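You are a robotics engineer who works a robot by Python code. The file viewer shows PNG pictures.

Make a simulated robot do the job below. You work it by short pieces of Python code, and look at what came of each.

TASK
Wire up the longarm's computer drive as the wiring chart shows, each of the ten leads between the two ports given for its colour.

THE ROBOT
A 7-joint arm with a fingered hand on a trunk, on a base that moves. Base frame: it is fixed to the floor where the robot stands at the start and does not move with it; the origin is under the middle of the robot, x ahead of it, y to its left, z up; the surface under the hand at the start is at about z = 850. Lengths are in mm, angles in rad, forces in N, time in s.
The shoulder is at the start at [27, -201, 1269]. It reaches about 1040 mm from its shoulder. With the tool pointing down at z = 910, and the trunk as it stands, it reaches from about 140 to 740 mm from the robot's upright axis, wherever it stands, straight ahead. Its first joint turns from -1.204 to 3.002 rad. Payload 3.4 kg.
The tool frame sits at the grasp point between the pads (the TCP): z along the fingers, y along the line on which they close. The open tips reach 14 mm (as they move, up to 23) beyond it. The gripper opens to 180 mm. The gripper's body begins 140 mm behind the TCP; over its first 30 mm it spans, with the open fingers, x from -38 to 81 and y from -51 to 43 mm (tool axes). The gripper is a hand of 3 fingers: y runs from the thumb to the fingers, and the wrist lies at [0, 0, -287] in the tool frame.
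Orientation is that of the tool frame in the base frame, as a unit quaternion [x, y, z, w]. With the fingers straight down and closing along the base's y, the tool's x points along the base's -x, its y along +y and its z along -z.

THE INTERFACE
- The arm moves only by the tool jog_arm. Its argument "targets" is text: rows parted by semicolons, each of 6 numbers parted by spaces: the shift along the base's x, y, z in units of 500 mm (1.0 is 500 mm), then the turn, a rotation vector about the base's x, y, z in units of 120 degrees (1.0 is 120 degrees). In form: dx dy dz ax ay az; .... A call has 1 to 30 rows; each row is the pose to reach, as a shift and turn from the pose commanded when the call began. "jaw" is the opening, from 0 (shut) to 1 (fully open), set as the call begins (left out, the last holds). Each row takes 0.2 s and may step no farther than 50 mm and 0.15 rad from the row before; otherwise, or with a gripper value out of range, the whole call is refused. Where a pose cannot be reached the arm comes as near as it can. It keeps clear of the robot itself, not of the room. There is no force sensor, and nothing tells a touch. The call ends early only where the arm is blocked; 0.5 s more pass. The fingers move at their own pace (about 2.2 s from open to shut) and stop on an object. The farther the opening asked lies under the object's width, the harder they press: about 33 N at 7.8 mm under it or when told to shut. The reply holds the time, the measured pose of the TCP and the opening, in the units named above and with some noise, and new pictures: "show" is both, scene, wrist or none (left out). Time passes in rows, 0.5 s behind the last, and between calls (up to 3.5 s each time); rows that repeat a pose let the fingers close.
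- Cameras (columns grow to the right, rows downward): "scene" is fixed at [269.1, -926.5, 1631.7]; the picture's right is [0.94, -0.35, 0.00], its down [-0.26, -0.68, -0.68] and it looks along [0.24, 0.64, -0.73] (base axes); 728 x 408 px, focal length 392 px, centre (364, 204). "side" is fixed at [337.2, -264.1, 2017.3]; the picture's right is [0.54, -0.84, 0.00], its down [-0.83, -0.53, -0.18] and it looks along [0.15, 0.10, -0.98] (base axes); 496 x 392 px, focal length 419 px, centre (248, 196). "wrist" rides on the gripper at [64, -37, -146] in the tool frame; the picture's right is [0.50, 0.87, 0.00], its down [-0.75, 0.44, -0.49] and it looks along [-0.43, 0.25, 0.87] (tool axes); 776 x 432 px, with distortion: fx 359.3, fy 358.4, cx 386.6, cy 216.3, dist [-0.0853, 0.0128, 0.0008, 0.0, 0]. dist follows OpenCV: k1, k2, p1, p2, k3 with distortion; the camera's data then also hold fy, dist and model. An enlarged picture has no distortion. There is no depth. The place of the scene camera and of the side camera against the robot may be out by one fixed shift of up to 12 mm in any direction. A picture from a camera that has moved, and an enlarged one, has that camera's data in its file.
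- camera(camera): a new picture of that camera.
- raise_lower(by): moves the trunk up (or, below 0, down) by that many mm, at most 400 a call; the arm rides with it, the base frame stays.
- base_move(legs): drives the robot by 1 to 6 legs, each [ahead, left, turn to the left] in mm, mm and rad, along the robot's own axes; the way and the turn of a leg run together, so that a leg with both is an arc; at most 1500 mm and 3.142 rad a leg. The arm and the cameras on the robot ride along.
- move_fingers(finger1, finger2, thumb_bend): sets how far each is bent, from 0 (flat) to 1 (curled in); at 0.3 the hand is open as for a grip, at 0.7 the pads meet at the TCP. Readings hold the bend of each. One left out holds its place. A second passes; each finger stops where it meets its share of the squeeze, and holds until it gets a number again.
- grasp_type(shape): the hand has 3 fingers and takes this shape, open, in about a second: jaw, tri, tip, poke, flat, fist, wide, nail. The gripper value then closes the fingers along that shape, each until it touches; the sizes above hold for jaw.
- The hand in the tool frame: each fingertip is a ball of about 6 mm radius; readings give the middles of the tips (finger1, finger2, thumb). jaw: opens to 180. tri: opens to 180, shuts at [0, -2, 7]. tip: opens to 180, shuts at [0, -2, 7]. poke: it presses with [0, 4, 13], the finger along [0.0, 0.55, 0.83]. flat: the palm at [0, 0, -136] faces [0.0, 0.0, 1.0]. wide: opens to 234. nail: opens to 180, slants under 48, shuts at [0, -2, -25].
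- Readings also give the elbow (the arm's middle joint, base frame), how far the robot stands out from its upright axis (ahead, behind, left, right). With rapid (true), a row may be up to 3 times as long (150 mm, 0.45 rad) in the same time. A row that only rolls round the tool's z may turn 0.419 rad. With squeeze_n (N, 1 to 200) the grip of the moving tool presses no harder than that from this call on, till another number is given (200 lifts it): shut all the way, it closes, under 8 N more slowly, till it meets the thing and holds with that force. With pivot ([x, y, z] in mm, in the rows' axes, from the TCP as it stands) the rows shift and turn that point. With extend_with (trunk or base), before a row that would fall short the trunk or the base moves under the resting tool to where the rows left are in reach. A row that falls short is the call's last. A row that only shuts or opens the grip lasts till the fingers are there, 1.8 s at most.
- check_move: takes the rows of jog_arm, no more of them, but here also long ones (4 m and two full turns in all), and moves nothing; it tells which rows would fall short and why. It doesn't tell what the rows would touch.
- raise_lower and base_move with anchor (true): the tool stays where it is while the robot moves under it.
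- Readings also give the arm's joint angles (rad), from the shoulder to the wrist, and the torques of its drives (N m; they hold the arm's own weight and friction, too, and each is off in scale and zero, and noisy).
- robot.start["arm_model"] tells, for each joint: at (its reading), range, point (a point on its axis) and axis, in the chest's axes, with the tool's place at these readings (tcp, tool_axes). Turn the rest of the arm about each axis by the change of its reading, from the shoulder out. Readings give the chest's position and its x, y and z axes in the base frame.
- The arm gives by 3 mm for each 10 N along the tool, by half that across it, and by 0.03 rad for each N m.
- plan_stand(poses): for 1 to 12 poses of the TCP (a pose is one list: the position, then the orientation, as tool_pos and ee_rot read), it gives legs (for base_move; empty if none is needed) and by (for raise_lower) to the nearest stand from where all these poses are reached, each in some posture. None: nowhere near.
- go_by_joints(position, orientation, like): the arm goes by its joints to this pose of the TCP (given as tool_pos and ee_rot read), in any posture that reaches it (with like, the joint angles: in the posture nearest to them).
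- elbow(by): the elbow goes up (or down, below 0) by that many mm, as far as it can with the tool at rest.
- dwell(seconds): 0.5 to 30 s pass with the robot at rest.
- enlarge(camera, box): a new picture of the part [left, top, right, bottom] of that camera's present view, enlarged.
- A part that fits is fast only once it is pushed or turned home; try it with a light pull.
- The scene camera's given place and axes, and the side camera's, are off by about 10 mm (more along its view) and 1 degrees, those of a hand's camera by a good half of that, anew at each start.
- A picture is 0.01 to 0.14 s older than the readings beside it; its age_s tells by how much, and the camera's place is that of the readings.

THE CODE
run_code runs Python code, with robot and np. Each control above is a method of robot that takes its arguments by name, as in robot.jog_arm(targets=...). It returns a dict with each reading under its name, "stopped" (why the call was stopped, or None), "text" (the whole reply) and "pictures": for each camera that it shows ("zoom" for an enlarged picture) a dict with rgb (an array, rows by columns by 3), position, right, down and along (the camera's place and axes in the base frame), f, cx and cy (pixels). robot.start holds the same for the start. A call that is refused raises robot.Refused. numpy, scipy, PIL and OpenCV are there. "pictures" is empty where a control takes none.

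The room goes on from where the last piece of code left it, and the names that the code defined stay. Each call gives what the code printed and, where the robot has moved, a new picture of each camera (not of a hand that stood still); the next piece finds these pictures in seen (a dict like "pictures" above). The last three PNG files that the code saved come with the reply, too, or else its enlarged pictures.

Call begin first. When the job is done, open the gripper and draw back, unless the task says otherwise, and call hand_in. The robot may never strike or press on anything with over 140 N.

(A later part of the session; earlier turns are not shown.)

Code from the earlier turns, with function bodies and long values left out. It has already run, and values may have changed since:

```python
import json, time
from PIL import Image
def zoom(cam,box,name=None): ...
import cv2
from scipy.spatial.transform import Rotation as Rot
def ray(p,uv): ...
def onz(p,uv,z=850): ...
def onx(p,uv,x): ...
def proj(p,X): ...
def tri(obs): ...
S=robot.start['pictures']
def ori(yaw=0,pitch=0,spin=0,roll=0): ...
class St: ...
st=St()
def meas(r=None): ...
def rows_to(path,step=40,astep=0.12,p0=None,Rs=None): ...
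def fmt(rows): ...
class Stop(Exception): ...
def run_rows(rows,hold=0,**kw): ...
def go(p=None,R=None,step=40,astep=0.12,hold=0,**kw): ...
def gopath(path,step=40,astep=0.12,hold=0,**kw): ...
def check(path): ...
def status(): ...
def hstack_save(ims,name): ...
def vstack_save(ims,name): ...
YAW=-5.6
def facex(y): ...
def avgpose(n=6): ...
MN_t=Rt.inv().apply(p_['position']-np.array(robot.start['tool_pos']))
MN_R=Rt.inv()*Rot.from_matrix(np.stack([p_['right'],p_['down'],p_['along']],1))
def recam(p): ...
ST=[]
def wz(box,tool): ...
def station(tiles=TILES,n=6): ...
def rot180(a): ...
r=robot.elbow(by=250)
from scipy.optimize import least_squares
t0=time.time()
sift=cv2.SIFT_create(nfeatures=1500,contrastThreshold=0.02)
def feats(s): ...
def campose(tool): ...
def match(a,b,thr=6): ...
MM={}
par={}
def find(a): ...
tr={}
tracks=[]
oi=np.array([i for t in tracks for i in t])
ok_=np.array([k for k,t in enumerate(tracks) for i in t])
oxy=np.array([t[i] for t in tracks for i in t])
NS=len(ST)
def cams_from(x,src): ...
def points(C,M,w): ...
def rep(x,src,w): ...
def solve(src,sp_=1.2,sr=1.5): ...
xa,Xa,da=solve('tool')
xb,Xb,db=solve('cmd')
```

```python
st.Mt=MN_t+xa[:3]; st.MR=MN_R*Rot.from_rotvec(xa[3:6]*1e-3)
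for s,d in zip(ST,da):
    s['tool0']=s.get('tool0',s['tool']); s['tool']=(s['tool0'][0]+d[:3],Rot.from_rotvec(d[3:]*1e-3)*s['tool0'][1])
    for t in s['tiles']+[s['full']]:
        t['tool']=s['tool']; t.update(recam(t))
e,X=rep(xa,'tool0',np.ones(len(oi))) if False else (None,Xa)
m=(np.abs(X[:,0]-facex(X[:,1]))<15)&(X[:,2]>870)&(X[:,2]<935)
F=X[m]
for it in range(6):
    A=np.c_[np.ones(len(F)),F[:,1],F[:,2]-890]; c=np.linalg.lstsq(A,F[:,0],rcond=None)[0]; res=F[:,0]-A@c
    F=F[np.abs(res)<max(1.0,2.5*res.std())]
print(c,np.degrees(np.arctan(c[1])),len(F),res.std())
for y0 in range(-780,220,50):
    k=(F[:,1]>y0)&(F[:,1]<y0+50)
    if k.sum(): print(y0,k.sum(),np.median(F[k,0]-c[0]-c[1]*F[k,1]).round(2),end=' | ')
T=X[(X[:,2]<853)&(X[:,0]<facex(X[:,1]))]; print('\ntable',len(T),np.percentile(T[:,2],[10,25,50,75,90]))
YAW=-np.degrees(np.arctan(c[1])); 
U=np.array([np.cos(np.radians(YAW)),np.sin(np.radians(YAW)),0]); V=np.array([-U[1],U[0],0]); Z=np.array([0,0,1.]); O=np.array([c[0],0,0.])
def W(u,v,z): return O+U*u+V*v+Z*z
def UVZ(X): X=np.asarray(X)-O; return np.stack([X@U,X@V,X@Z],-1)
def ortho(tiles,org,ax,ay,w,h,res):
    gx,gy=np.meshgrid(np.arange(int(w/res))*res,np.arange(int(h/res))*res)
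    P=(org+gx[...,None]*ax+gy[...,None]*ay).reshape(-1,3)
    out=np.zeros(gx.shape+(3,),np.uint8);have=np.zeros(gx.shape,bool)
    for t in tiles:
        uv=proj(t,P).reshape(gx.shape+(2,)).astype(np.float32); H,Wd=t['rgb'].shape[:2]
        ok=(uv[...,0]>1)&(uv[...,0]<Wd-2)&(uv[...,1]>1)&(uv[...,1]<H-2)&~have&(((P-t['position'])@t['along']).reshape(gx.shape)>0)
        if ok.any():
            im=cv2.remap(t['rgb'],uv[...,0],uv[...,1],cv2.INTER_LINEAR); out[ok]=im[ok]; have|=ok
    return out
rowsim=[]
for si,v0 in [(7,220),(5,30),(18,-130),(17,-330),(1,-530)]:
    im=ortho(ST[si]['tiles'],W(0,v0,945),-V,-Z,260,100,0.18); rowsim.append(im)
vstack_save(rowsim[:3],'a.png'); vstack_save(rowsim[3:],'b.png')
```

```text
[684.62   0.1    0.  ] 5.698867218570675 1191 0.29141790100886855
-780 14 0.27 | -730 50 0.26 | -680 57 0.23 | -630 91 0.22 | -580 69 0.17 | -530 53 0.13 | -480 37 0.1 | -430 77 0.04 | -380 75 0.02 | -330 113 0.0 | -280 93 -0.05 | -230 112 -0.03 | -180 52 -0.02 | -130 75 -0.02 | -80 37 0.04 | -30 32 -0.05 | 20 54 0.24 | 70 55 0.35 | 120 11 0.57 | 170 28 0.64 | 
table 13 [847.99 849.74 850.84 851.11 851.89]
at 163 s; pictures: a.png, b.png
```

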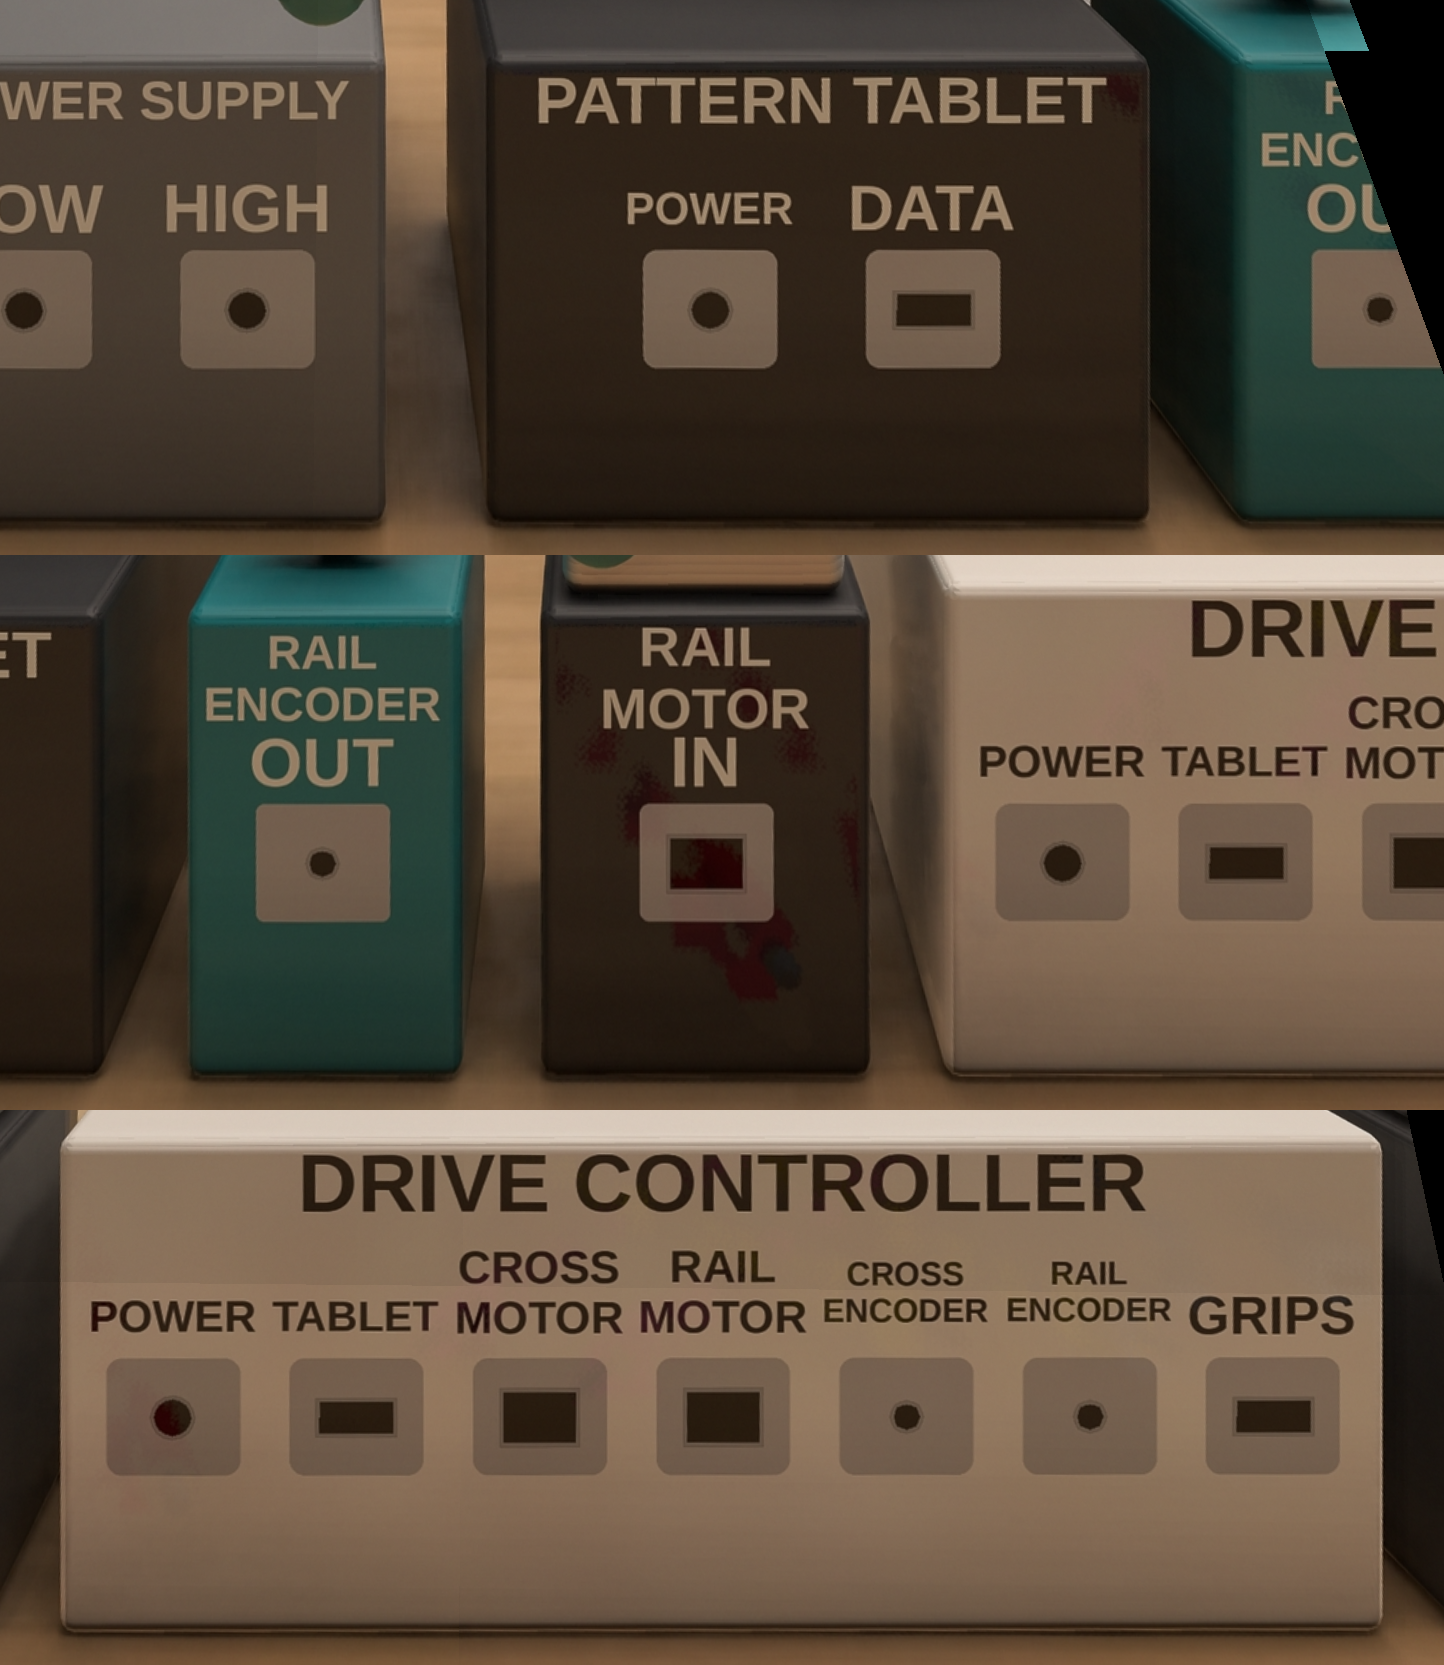

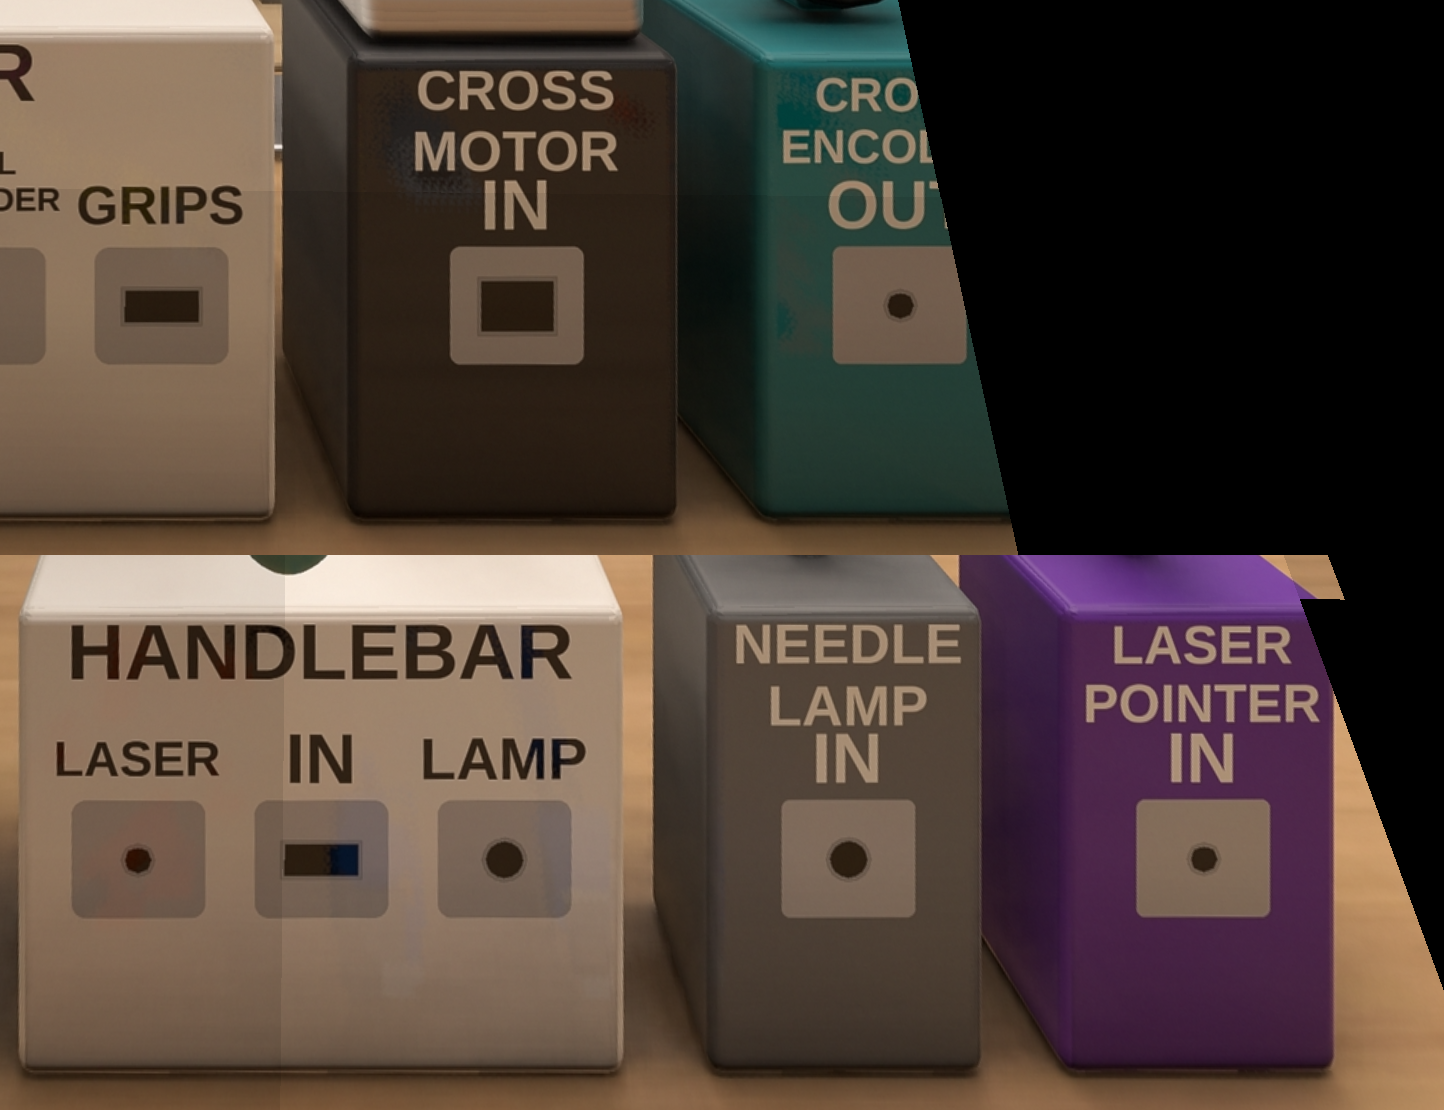

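```python
PORT={'ps_low':215.7,'ps_high':175.5,'tab_power':92.2,'tab_data':52.1,'railenc':-28.1,'railmot':-97.1,'c_power':-161.1,'c_tablet':-194.1,'c_crossmot':-227.2,'c_railmot':-260.1,'c_crossenc':-293.1,'c_railenc':-326.2,'c_grips':-359.2,'crossmot':-423.1,'crossenc':-492.0,'h_laser':-554.8,'h_in':-587.8,'h_lamp':-620.7,'lamp':-682.7,'laser':-746.7}
PZ=889.6; TZ=851.2
def grid(im,res,x0,y0,step=10,sx=1,sy=1,lab=2):
    im=np.ascontiguousarray(im).copy();H,Wd=im.shape[:2];ov=im.copy()
    xs=[k for k in range(-2000,2000,step) if 0<=(k-x0)*sx/res<Wd]; ys=[k for k in range(-2000,2000,step) if 0<=(k-y0)*sy/res<H]
    for k in xs: cv2.line(ov,(int(round((k-x0)*sx/res)),0),(int(round((k-x0)*sx/res)),H),(255,255,255),1)
    for k in ys: cv2.line(ov,(0,int(round((k-y0)*sy/res))),(Wd,int(round((k-y0)*sy/res))),(255,255,255),1)
    im=cv2.addWeighted(ov,0.3,im,0.7,0)
    for k in xs:
        if (k//step)%lab==0: cv2.putText(im,str(k),(int((k-x0)*sx/res)+2,12),0,0.42,(255,255,0),1,cv2.LINE_AA)
    for k in ys:
        if (k//step)%lab==0: cv2.putText(im,str(k),(2,int((k-y0)*sy/res)-2),0,0.42,(255,255,0),1,cv2.LINE_AA)
    return im
def topview(tiles,u1,v1,w,h,res,z=857,step=10,lab=2):
    return grid(ortho(tiles,W(u1,v1,z),-V,-U,w,h,res),res,v1,u1,step,-1,-1,lab)
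go(jaw=0.1,hold=10); P,R,_=avgpose(6); print(st.ft)
tool=(P,R); tl=[recam(wz(b,tool)) for b in [[200,110,400,222],[380,110,580,222],[0,100,260,250],[520,100,776,250],[290,190,490,302],[0,200,388,432],[388,200,776,432]]]
ims=[]
for ang in (270,30):
    rh=R.apply([np.cos(np.radians(ang)),np.sin(np.radians(ang)),0]); zt=R.apply([0,0,1])
    ims.append(grid(ortho(tl,P-rh*5+zt*(-90),rh,zt,85,110,0.125),0.125,-5,-90,10,1,1,1))
hstack_save(ims,'a.png')
ims=[topview(ST[9]['tiles'],-130,170,240,100,0.16),topview(ST[14]['tiles'],-5,-430,240,100,0.16)]
vstack_save(ims,'b.png')
ims=[topview(ST[13]['tiles'],-60,-240,240,130,0.16)]
vstack_save(ims,'c.png')
```

```text
[[ 12.8   6.8   7.1]
 [-12.7   8.5   7.5]
 [  0.5 -14.8   7.3]]
at 170 s; pictures: scene, wrist, side, a.png, b.png, c.png
```

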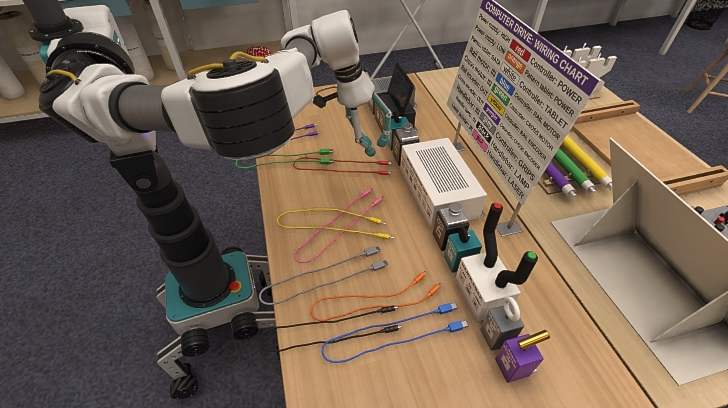

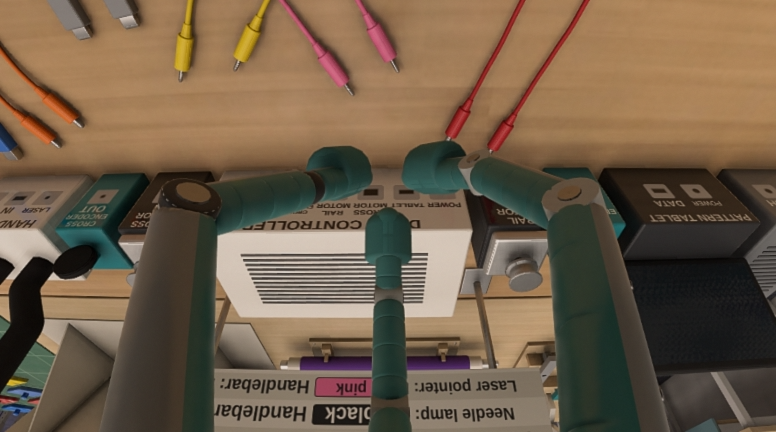

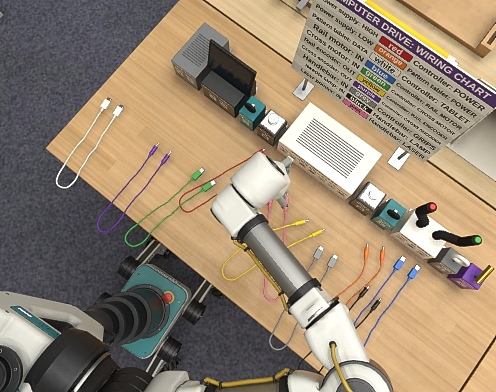

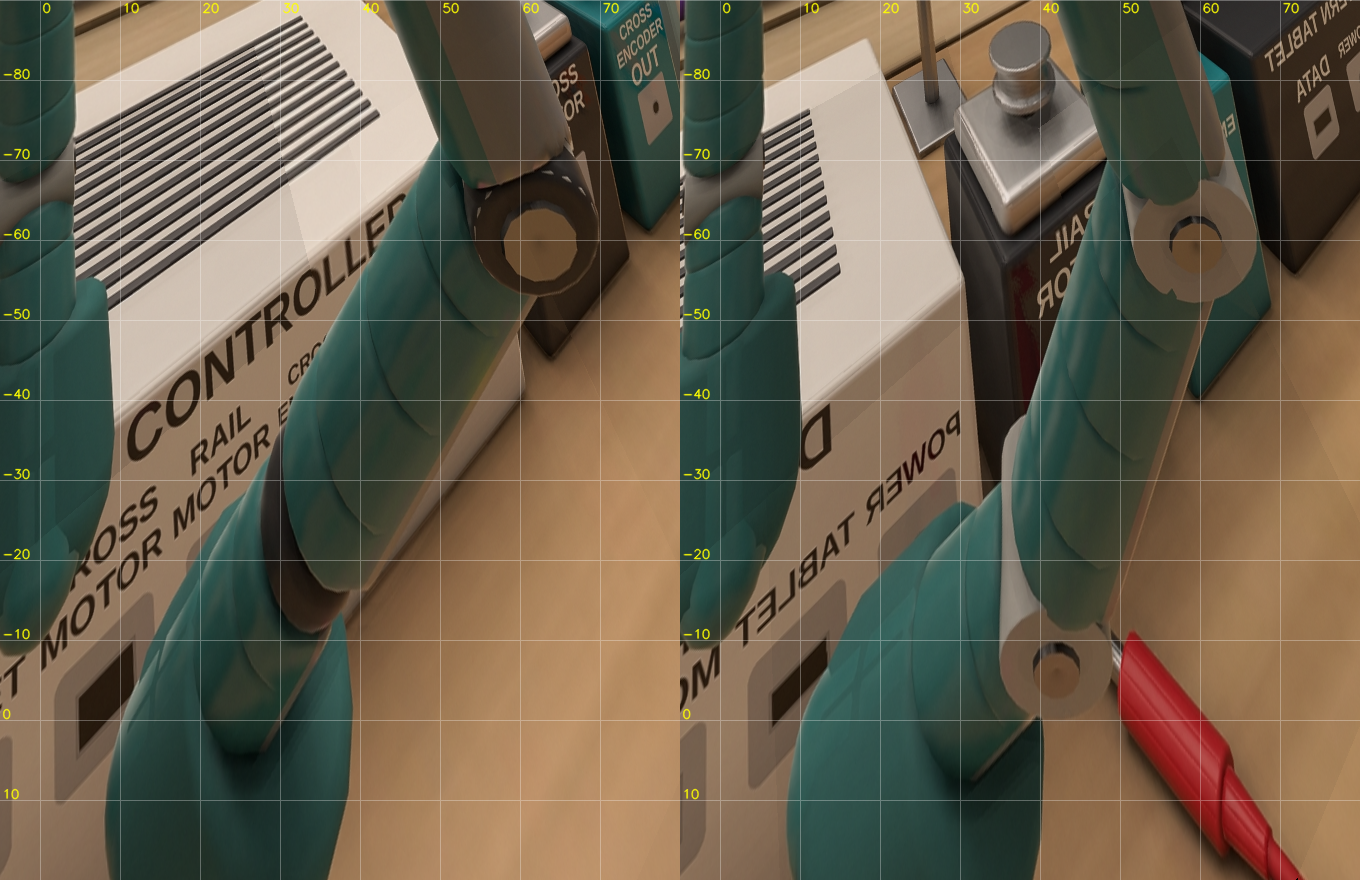

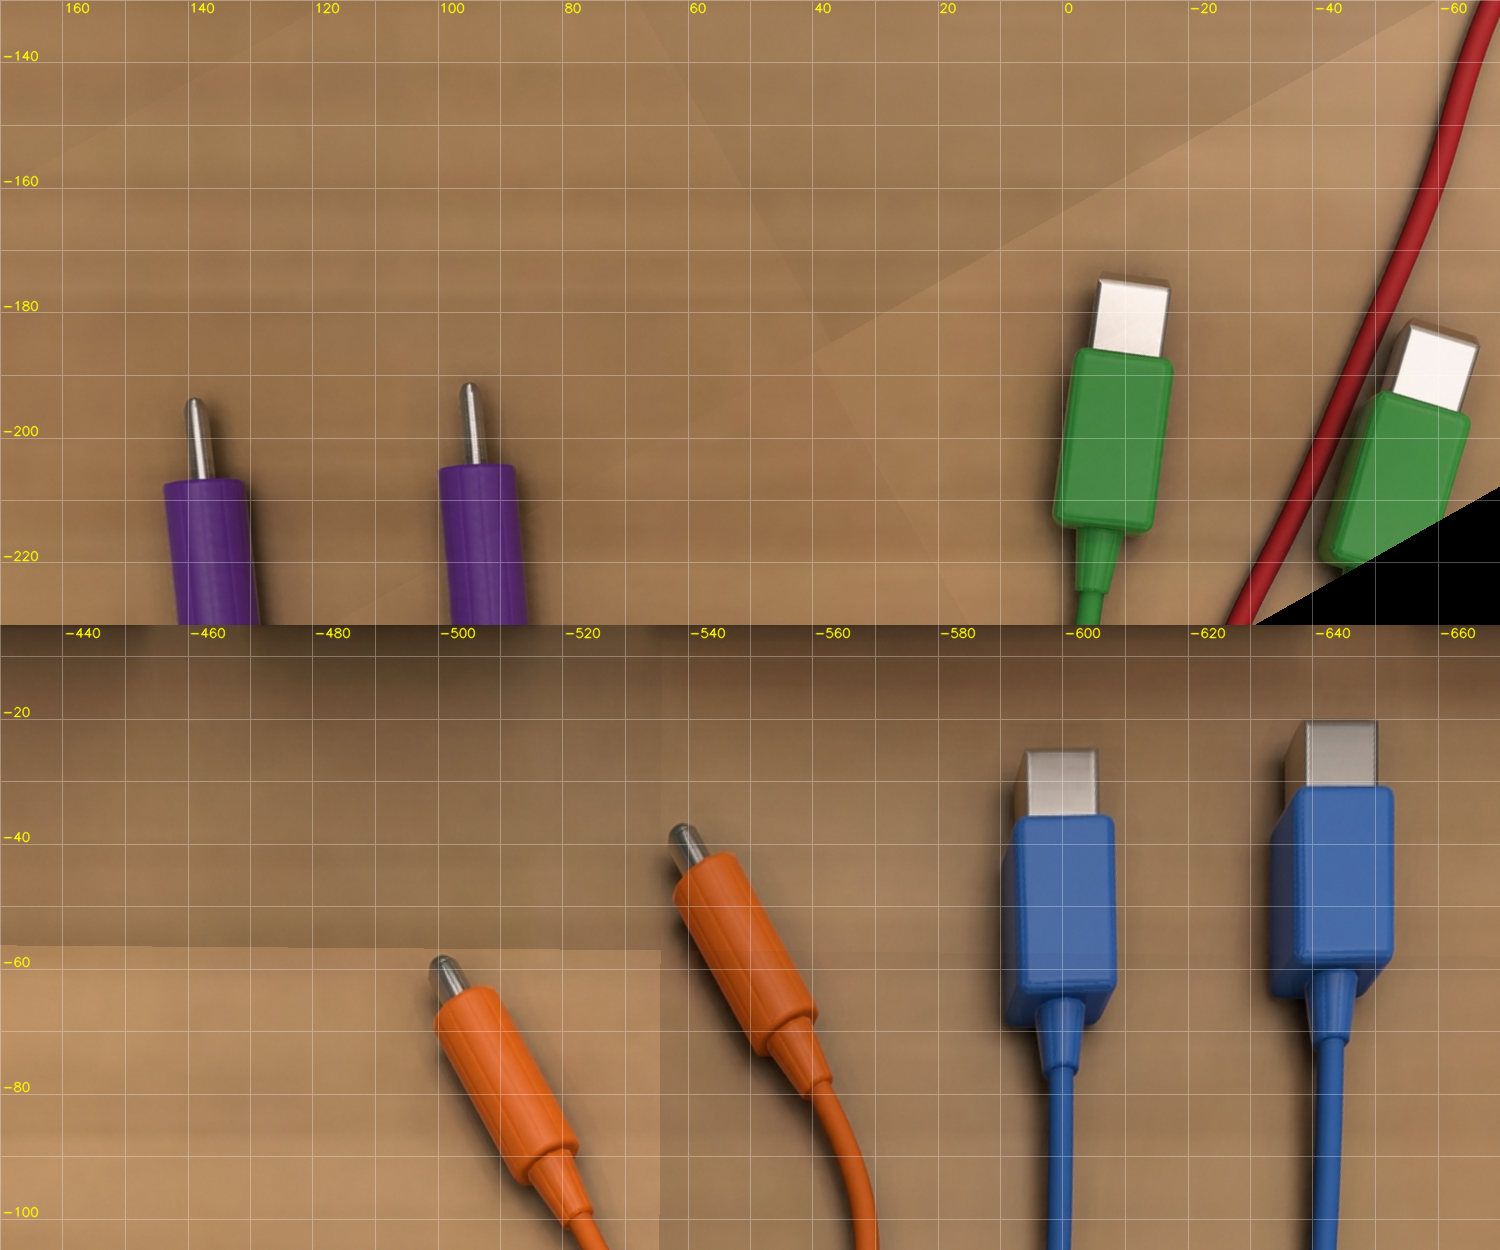

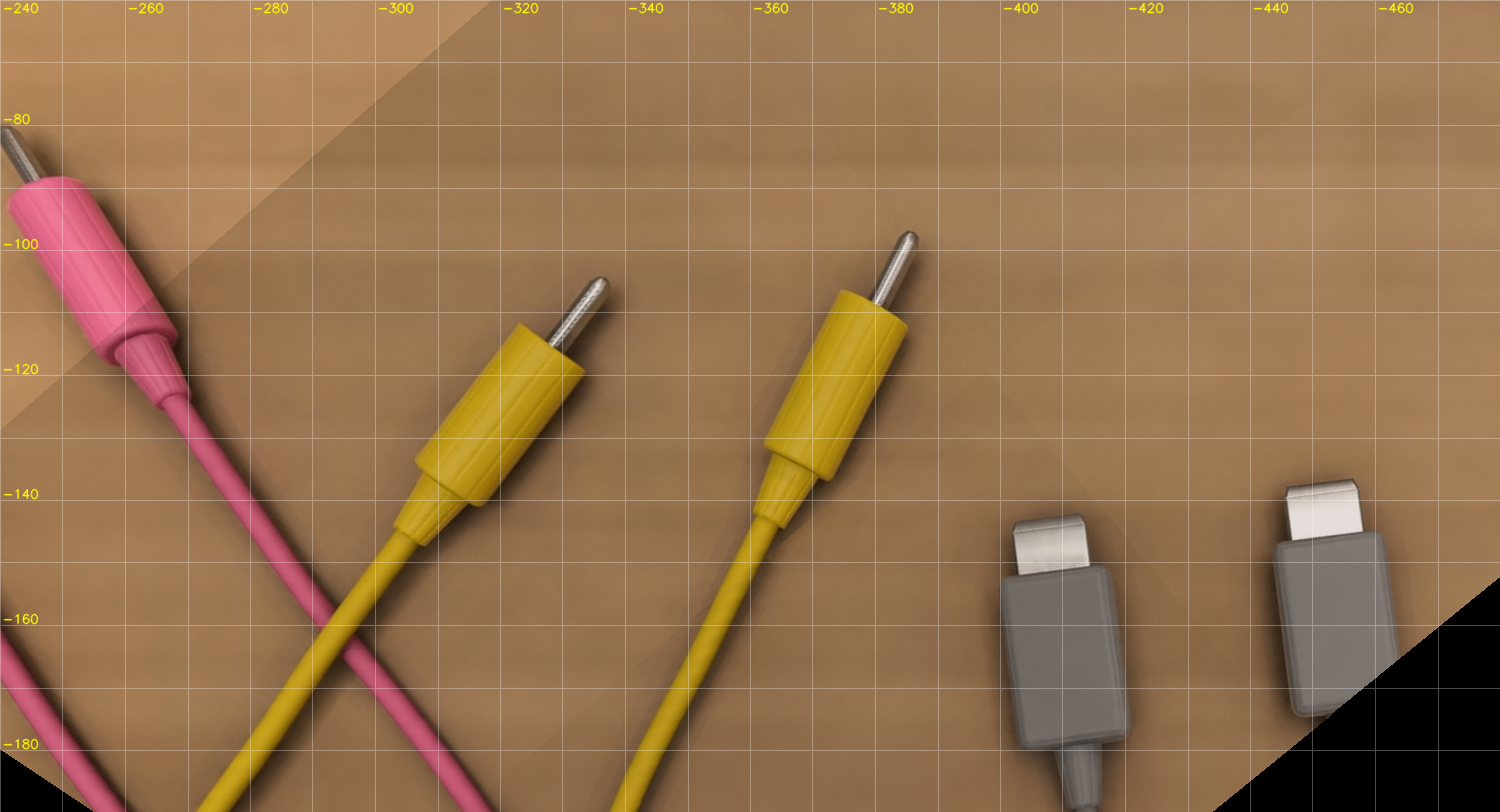

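```python
cs=S['scene']
pt=np.array([420,-560,1130.])
los=pt-cs['position']; los/=np.linalg.norm(los)
zt=np.array([0.45,-0.45,-1.]); zt-=los*(zt@los); zt/=np.linalg.norm(zt); print(zt,los)
# thumb plane (tool y-z) square to the line of sight: tool x along -los
def mk(x,z): 
    x=x-z*(x@z); x/=np.linalg.norm(x); return Rot.from_matrix(np.stack([x,np.cross(z,x),z],1))
for sgn in (1,-1):
    Rv=mk(sgn*los,zt); print(sgn,np.degrees((Rv*st.R.inv()).magnitude()),check([([480,-450,1130],ori(YAW,0,30)),(pt,Rv)]))
```

```text
[ 0.3  -0.81 -0.5 ] [ 0.24  0.57 -0.78]
1 73.42851351640955 would fall short: row 2 (row 2: joint 4 at its end (1 is at the shoulder); short by 25.0 mm and 0.279 rad; another posture of the arm reaches the last pose; with extend_with the robot looks for a place from which the rows are in reach)
fingertips at the last pose, as now bent (base frame): [[431.0, -557.0, 1119.0], [426.0, -572.0, 1140.0], [408.0, -567.0, 1122.0]]
-1 134.6140340195456 would fall short: row 2 (row 2: joint 3, 6 at its end (1 is at the shoulder); short by 23.0 mm and 0.367 rad; another posture of the arm reaches the last pose; with extend_with the robot looks for a place from which the rows are in reach)
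fingertips at the last pose, as now bent (base frame): [[412.0, -574.0, 1135.0], [417.0, -559.0, 1114.0], [435.0, -564.0, 1132.0]]
at 170 s; pictures: scene, wrist, side
```

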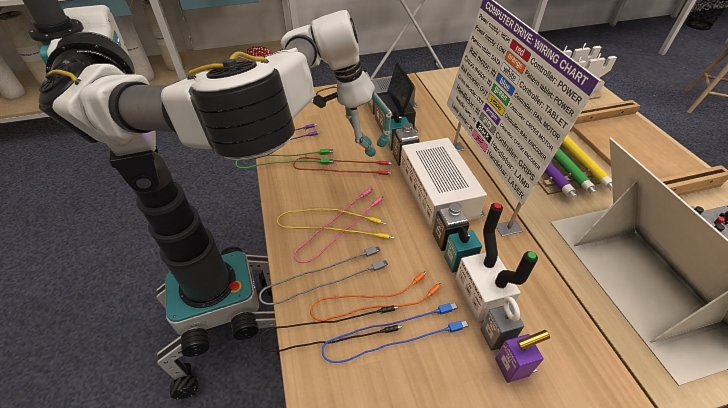

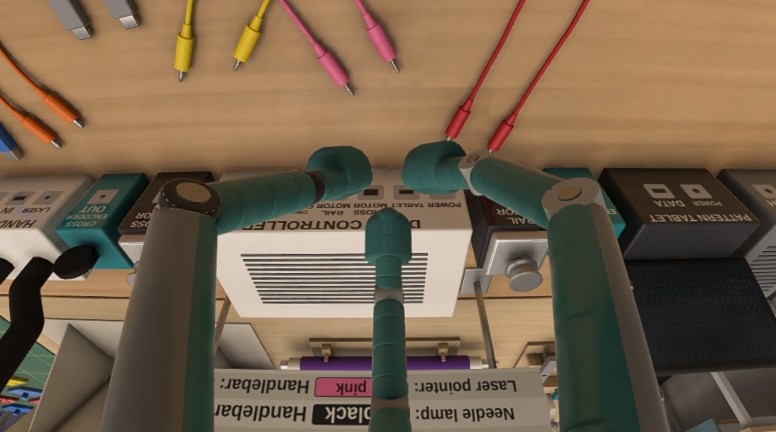

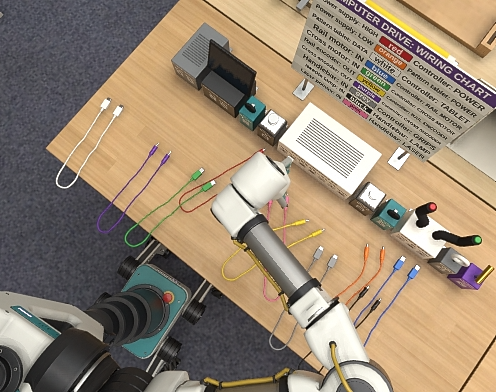

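```python
cands=[]
for pt in ([540,-620,1300],[560,-660,1250],[520,-680,1330],[560,-700,1300]):
    pt=np.array(pt,float); los=pt-cs['position']; los/=np.linalg.norm(los)
    for zz in ([0.3,-0.3,-1.],[1,-0.6,-0.7],[1,-0.6,-0.3]):
        zt=np.array(zz); zt=zt-los*(zt@los); zt/=np.linalg.norm(zt)
        Rv=mk(los,zt)
        t=check([([500,-450,1130],ori(YAW,15,30)),(pt,Rv)]); print(pt,zt,proj(cs,pt),t[:110].split('\n')[0])
        if t.startswith('every'): cands.append((pt,Rv))
```

```text
[ 540. -620. 1300.] [-0.02 -0.73 -0.69] [476.72 163.78] every row is in reach
[ 540. -620. 1300.] [ 0.57 -0.78 -0.26] [476.72 163.78] every row is in reach
[ 540. -620. 1300.] [ 0.71 -0.7  -0.07] [476.72 163.78] every row is in reach
[ 560. -660. 1250.] [-0.09 -0.78 -0.62] [498.09 207.48] every row is in reach
[ 560. -660. 1250.] [ 0.54 -0.83 -0.17] [498.09 207.48] every row is in reach
[ 560. -660. 1250.] [ 0.68 -0.73  0.01] [498.09 207.48] every row is in reach
[ 520. -680. 1330.] [-0.06 -0.75 -0.66] [495.7 180.6] every row is in reach
[ 520. -680. 1330.] [ 0.54 -0.81 -0.22] [495.7 180.6] every row is in reach
[ 520. -680. 1330.] [ 0.69 -0.73 -0.02] [495.7 180.6] every row is in reach
[ 560. -700. 1300.] [-0.14 -0.76 -0.64] [528.4 202. ] every row is in reach
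[ 560. -700. 1300.] [ 0.49 -0.86 -0.16] [528.4 202. ] every row is in reach
[ 560. -700. 1300.] [ 0.64 -0.77  0.04] [528.4 202. ] every row is in reach
at 170 s; pictures: scene, wrist, side
```

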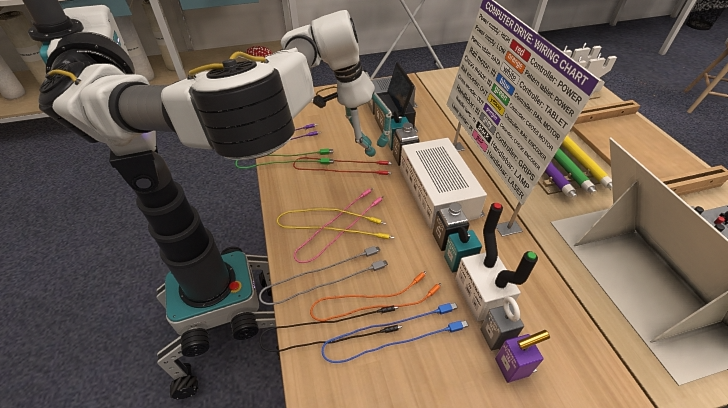

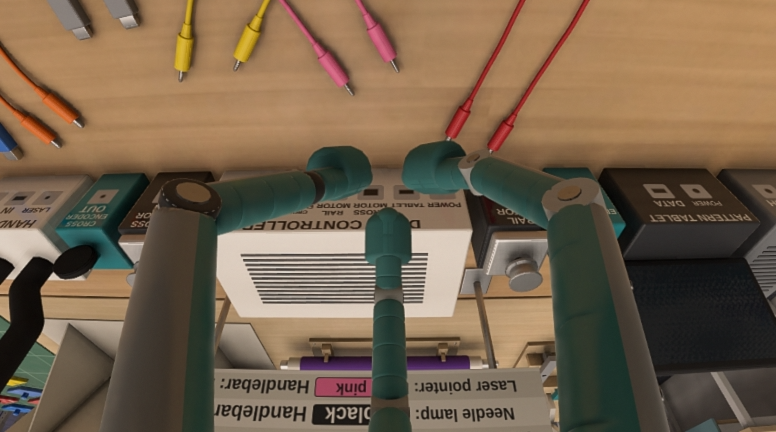

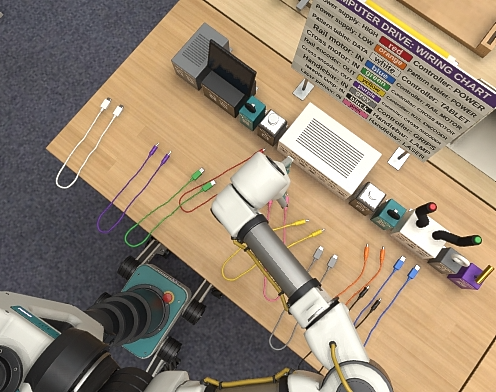

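```python
pt,Rv=cands[6]
gopath([([500,-450,1130],ori(YAW,15,30)),(pt,Rv)]); status()
def szoom(X,w=122,cam='scene'):
    c=proj(S[cam],X); a=408/728 if cam=='scene' else 392/496
    return zoom(cam,[c[0]-w/2,c[1]-w*a/2,c[0]+w/2,c[1]+w*a/2])
ims=[];HV=[]
for sp_ in (0,60,30):
    go(pt,Rv*Rot.from_euler('z',sp_,degrees=True)); P,R,_=avgpose(4)
    z=szoom(P+R.apply([0,0,-25])); HV.append((z,P,R,st.ft))
    Rq=R*Rot.from_euler('z',-sp_,degrees=True)
    ims.append(grid(ortho([z],P+Rq.apply([0,-70,-60]),Rq.apply([0,1,0]),Rq.apply([0,0,1]),140,90,0.125),0.125,-70,-60,10,1,1,1))
    print(st.ft)
Image.fromarray(ims[0]).save('a.png');Image.fromarray(ims[1]).save('b.png');Image.fromarray(ims[2]).save('c.png')
```

```text
pos [ 520.8 -682.8 1329.2] err [ 0.8 -2.8 -0.8] rot err(deg) [ 0.14  0.26 -0.23] w 17.8 q [2.388, 1.042, -2.129, 1.506, 1.084, -2.035, 0.705] elbow [192.7, -517.8, 1401.8]
[[ 12.8   6.8   7.1]
 [-12.7   8.5   7.5]
 [  0.5 -14.8   7.3]]
[[ 12.8   6.8   7.1]
 [-12.7   8.5   7.5]
 [  0.5 -14.8   7.3]]
[[ 12.8   6.8   7.1]
 [-12.7   8.5   7.5]
 [  0.5 -14.8   7.3]]
at 186 s; pictures: scene, wrist, side, a.png, b.png, c.png
```

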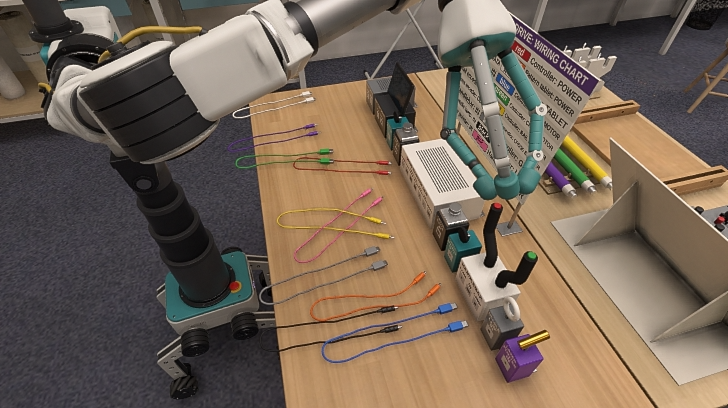

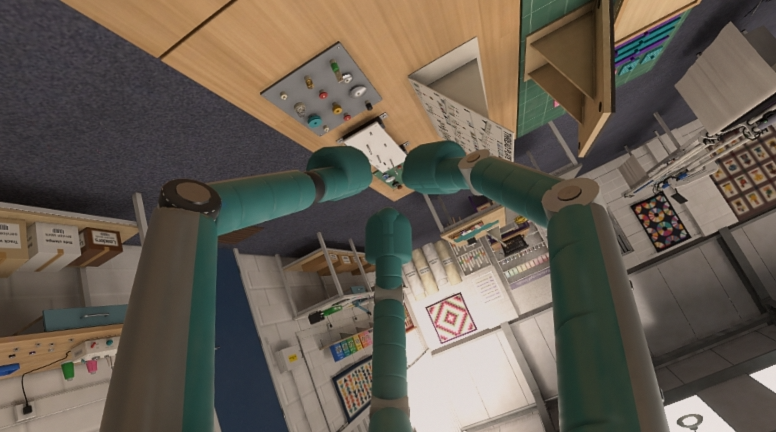

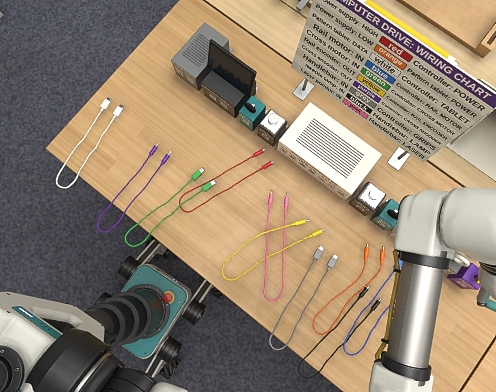

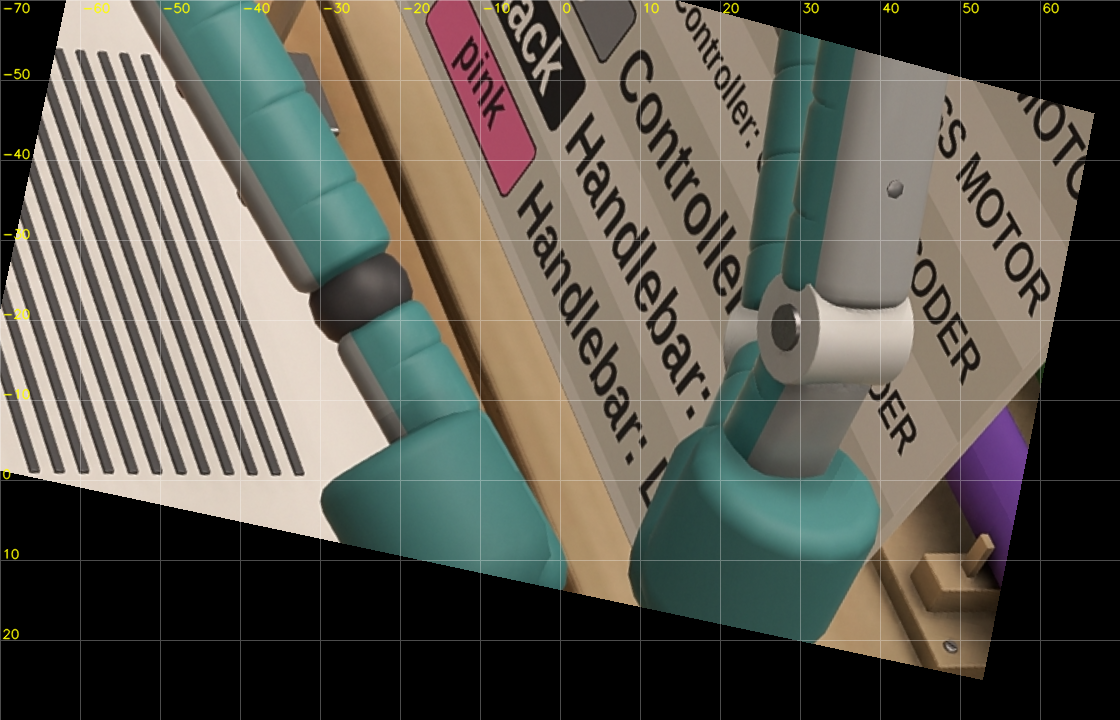

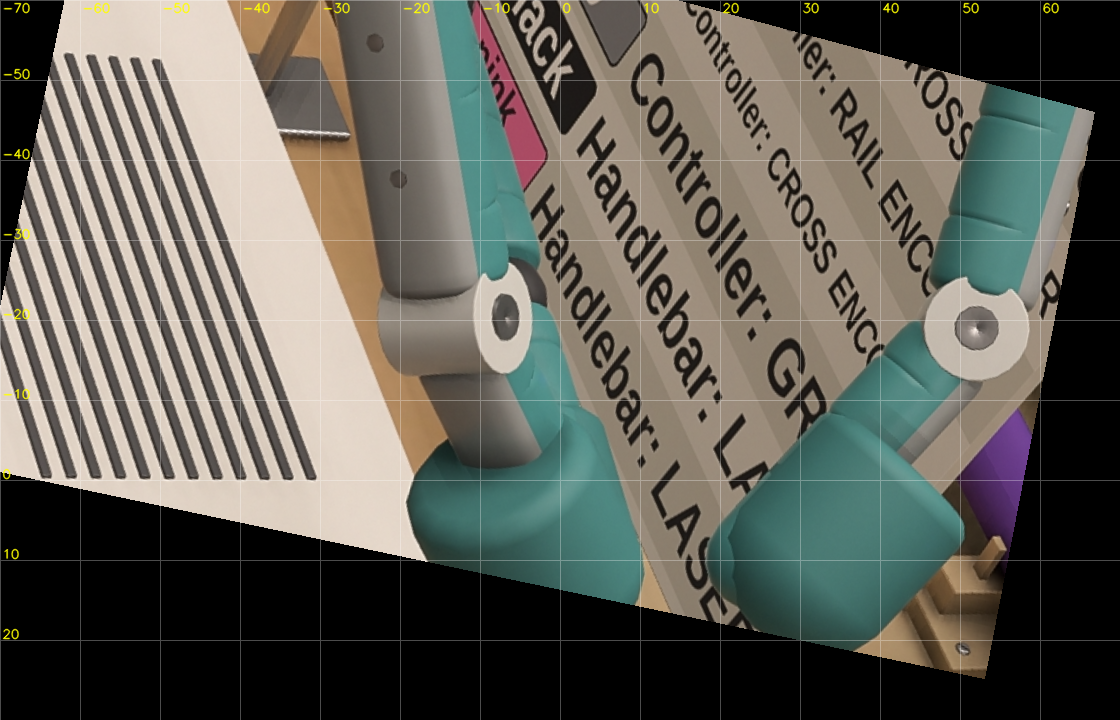

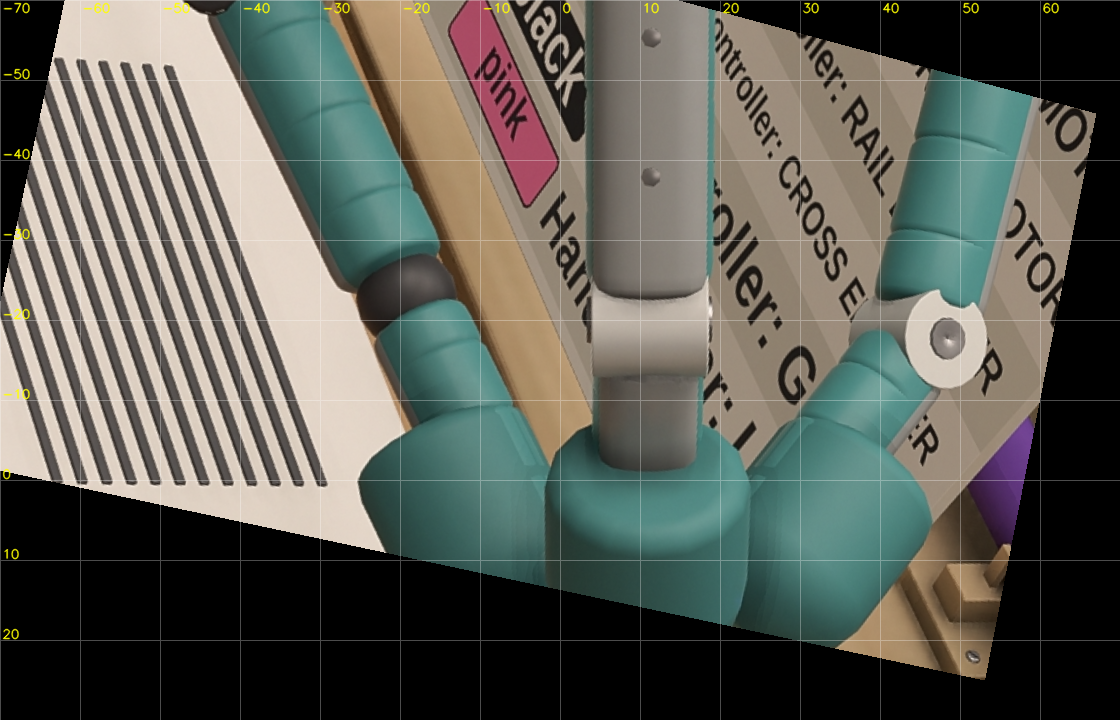

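```python
def prof(sp_,res=0.1,cz=5):
    go(pt,Rv*Rot.from_euler('z',sp_,degrees=True)); P,R,_=avgpose(1)
    z=szoom(P+R.apply([0,0,cz])+(R*Rot.from_euler('z',-sp_,degrees=True)).apply([0,10,0]))
    Rq=R*Rot.from_euler('z',-sp_,degrees=True)
    return grid(ortho([z],P+Rq.apply([0,-50+10,-30+3]),Rq.apply([0,1,0]),Rq.apply([0,0,1]),110,60,res),res,-50,-30,5,1,1,2)
a=prof(60); b=prof(0)
vstack_save([a,b],'a.png')
go(jaw=0.25,hold=8); b=prof(0); print(st.ft); a=prof(60)
vstack_save([a,b],'b.png')
```

```text
[[ 25.7  15.    7.3]
 [-25.2  14.2   7.1]
 [ -0.1 -29.2   7. ]]
at 197 s; pictures: scene, wrist, side, a.png, b.png
```

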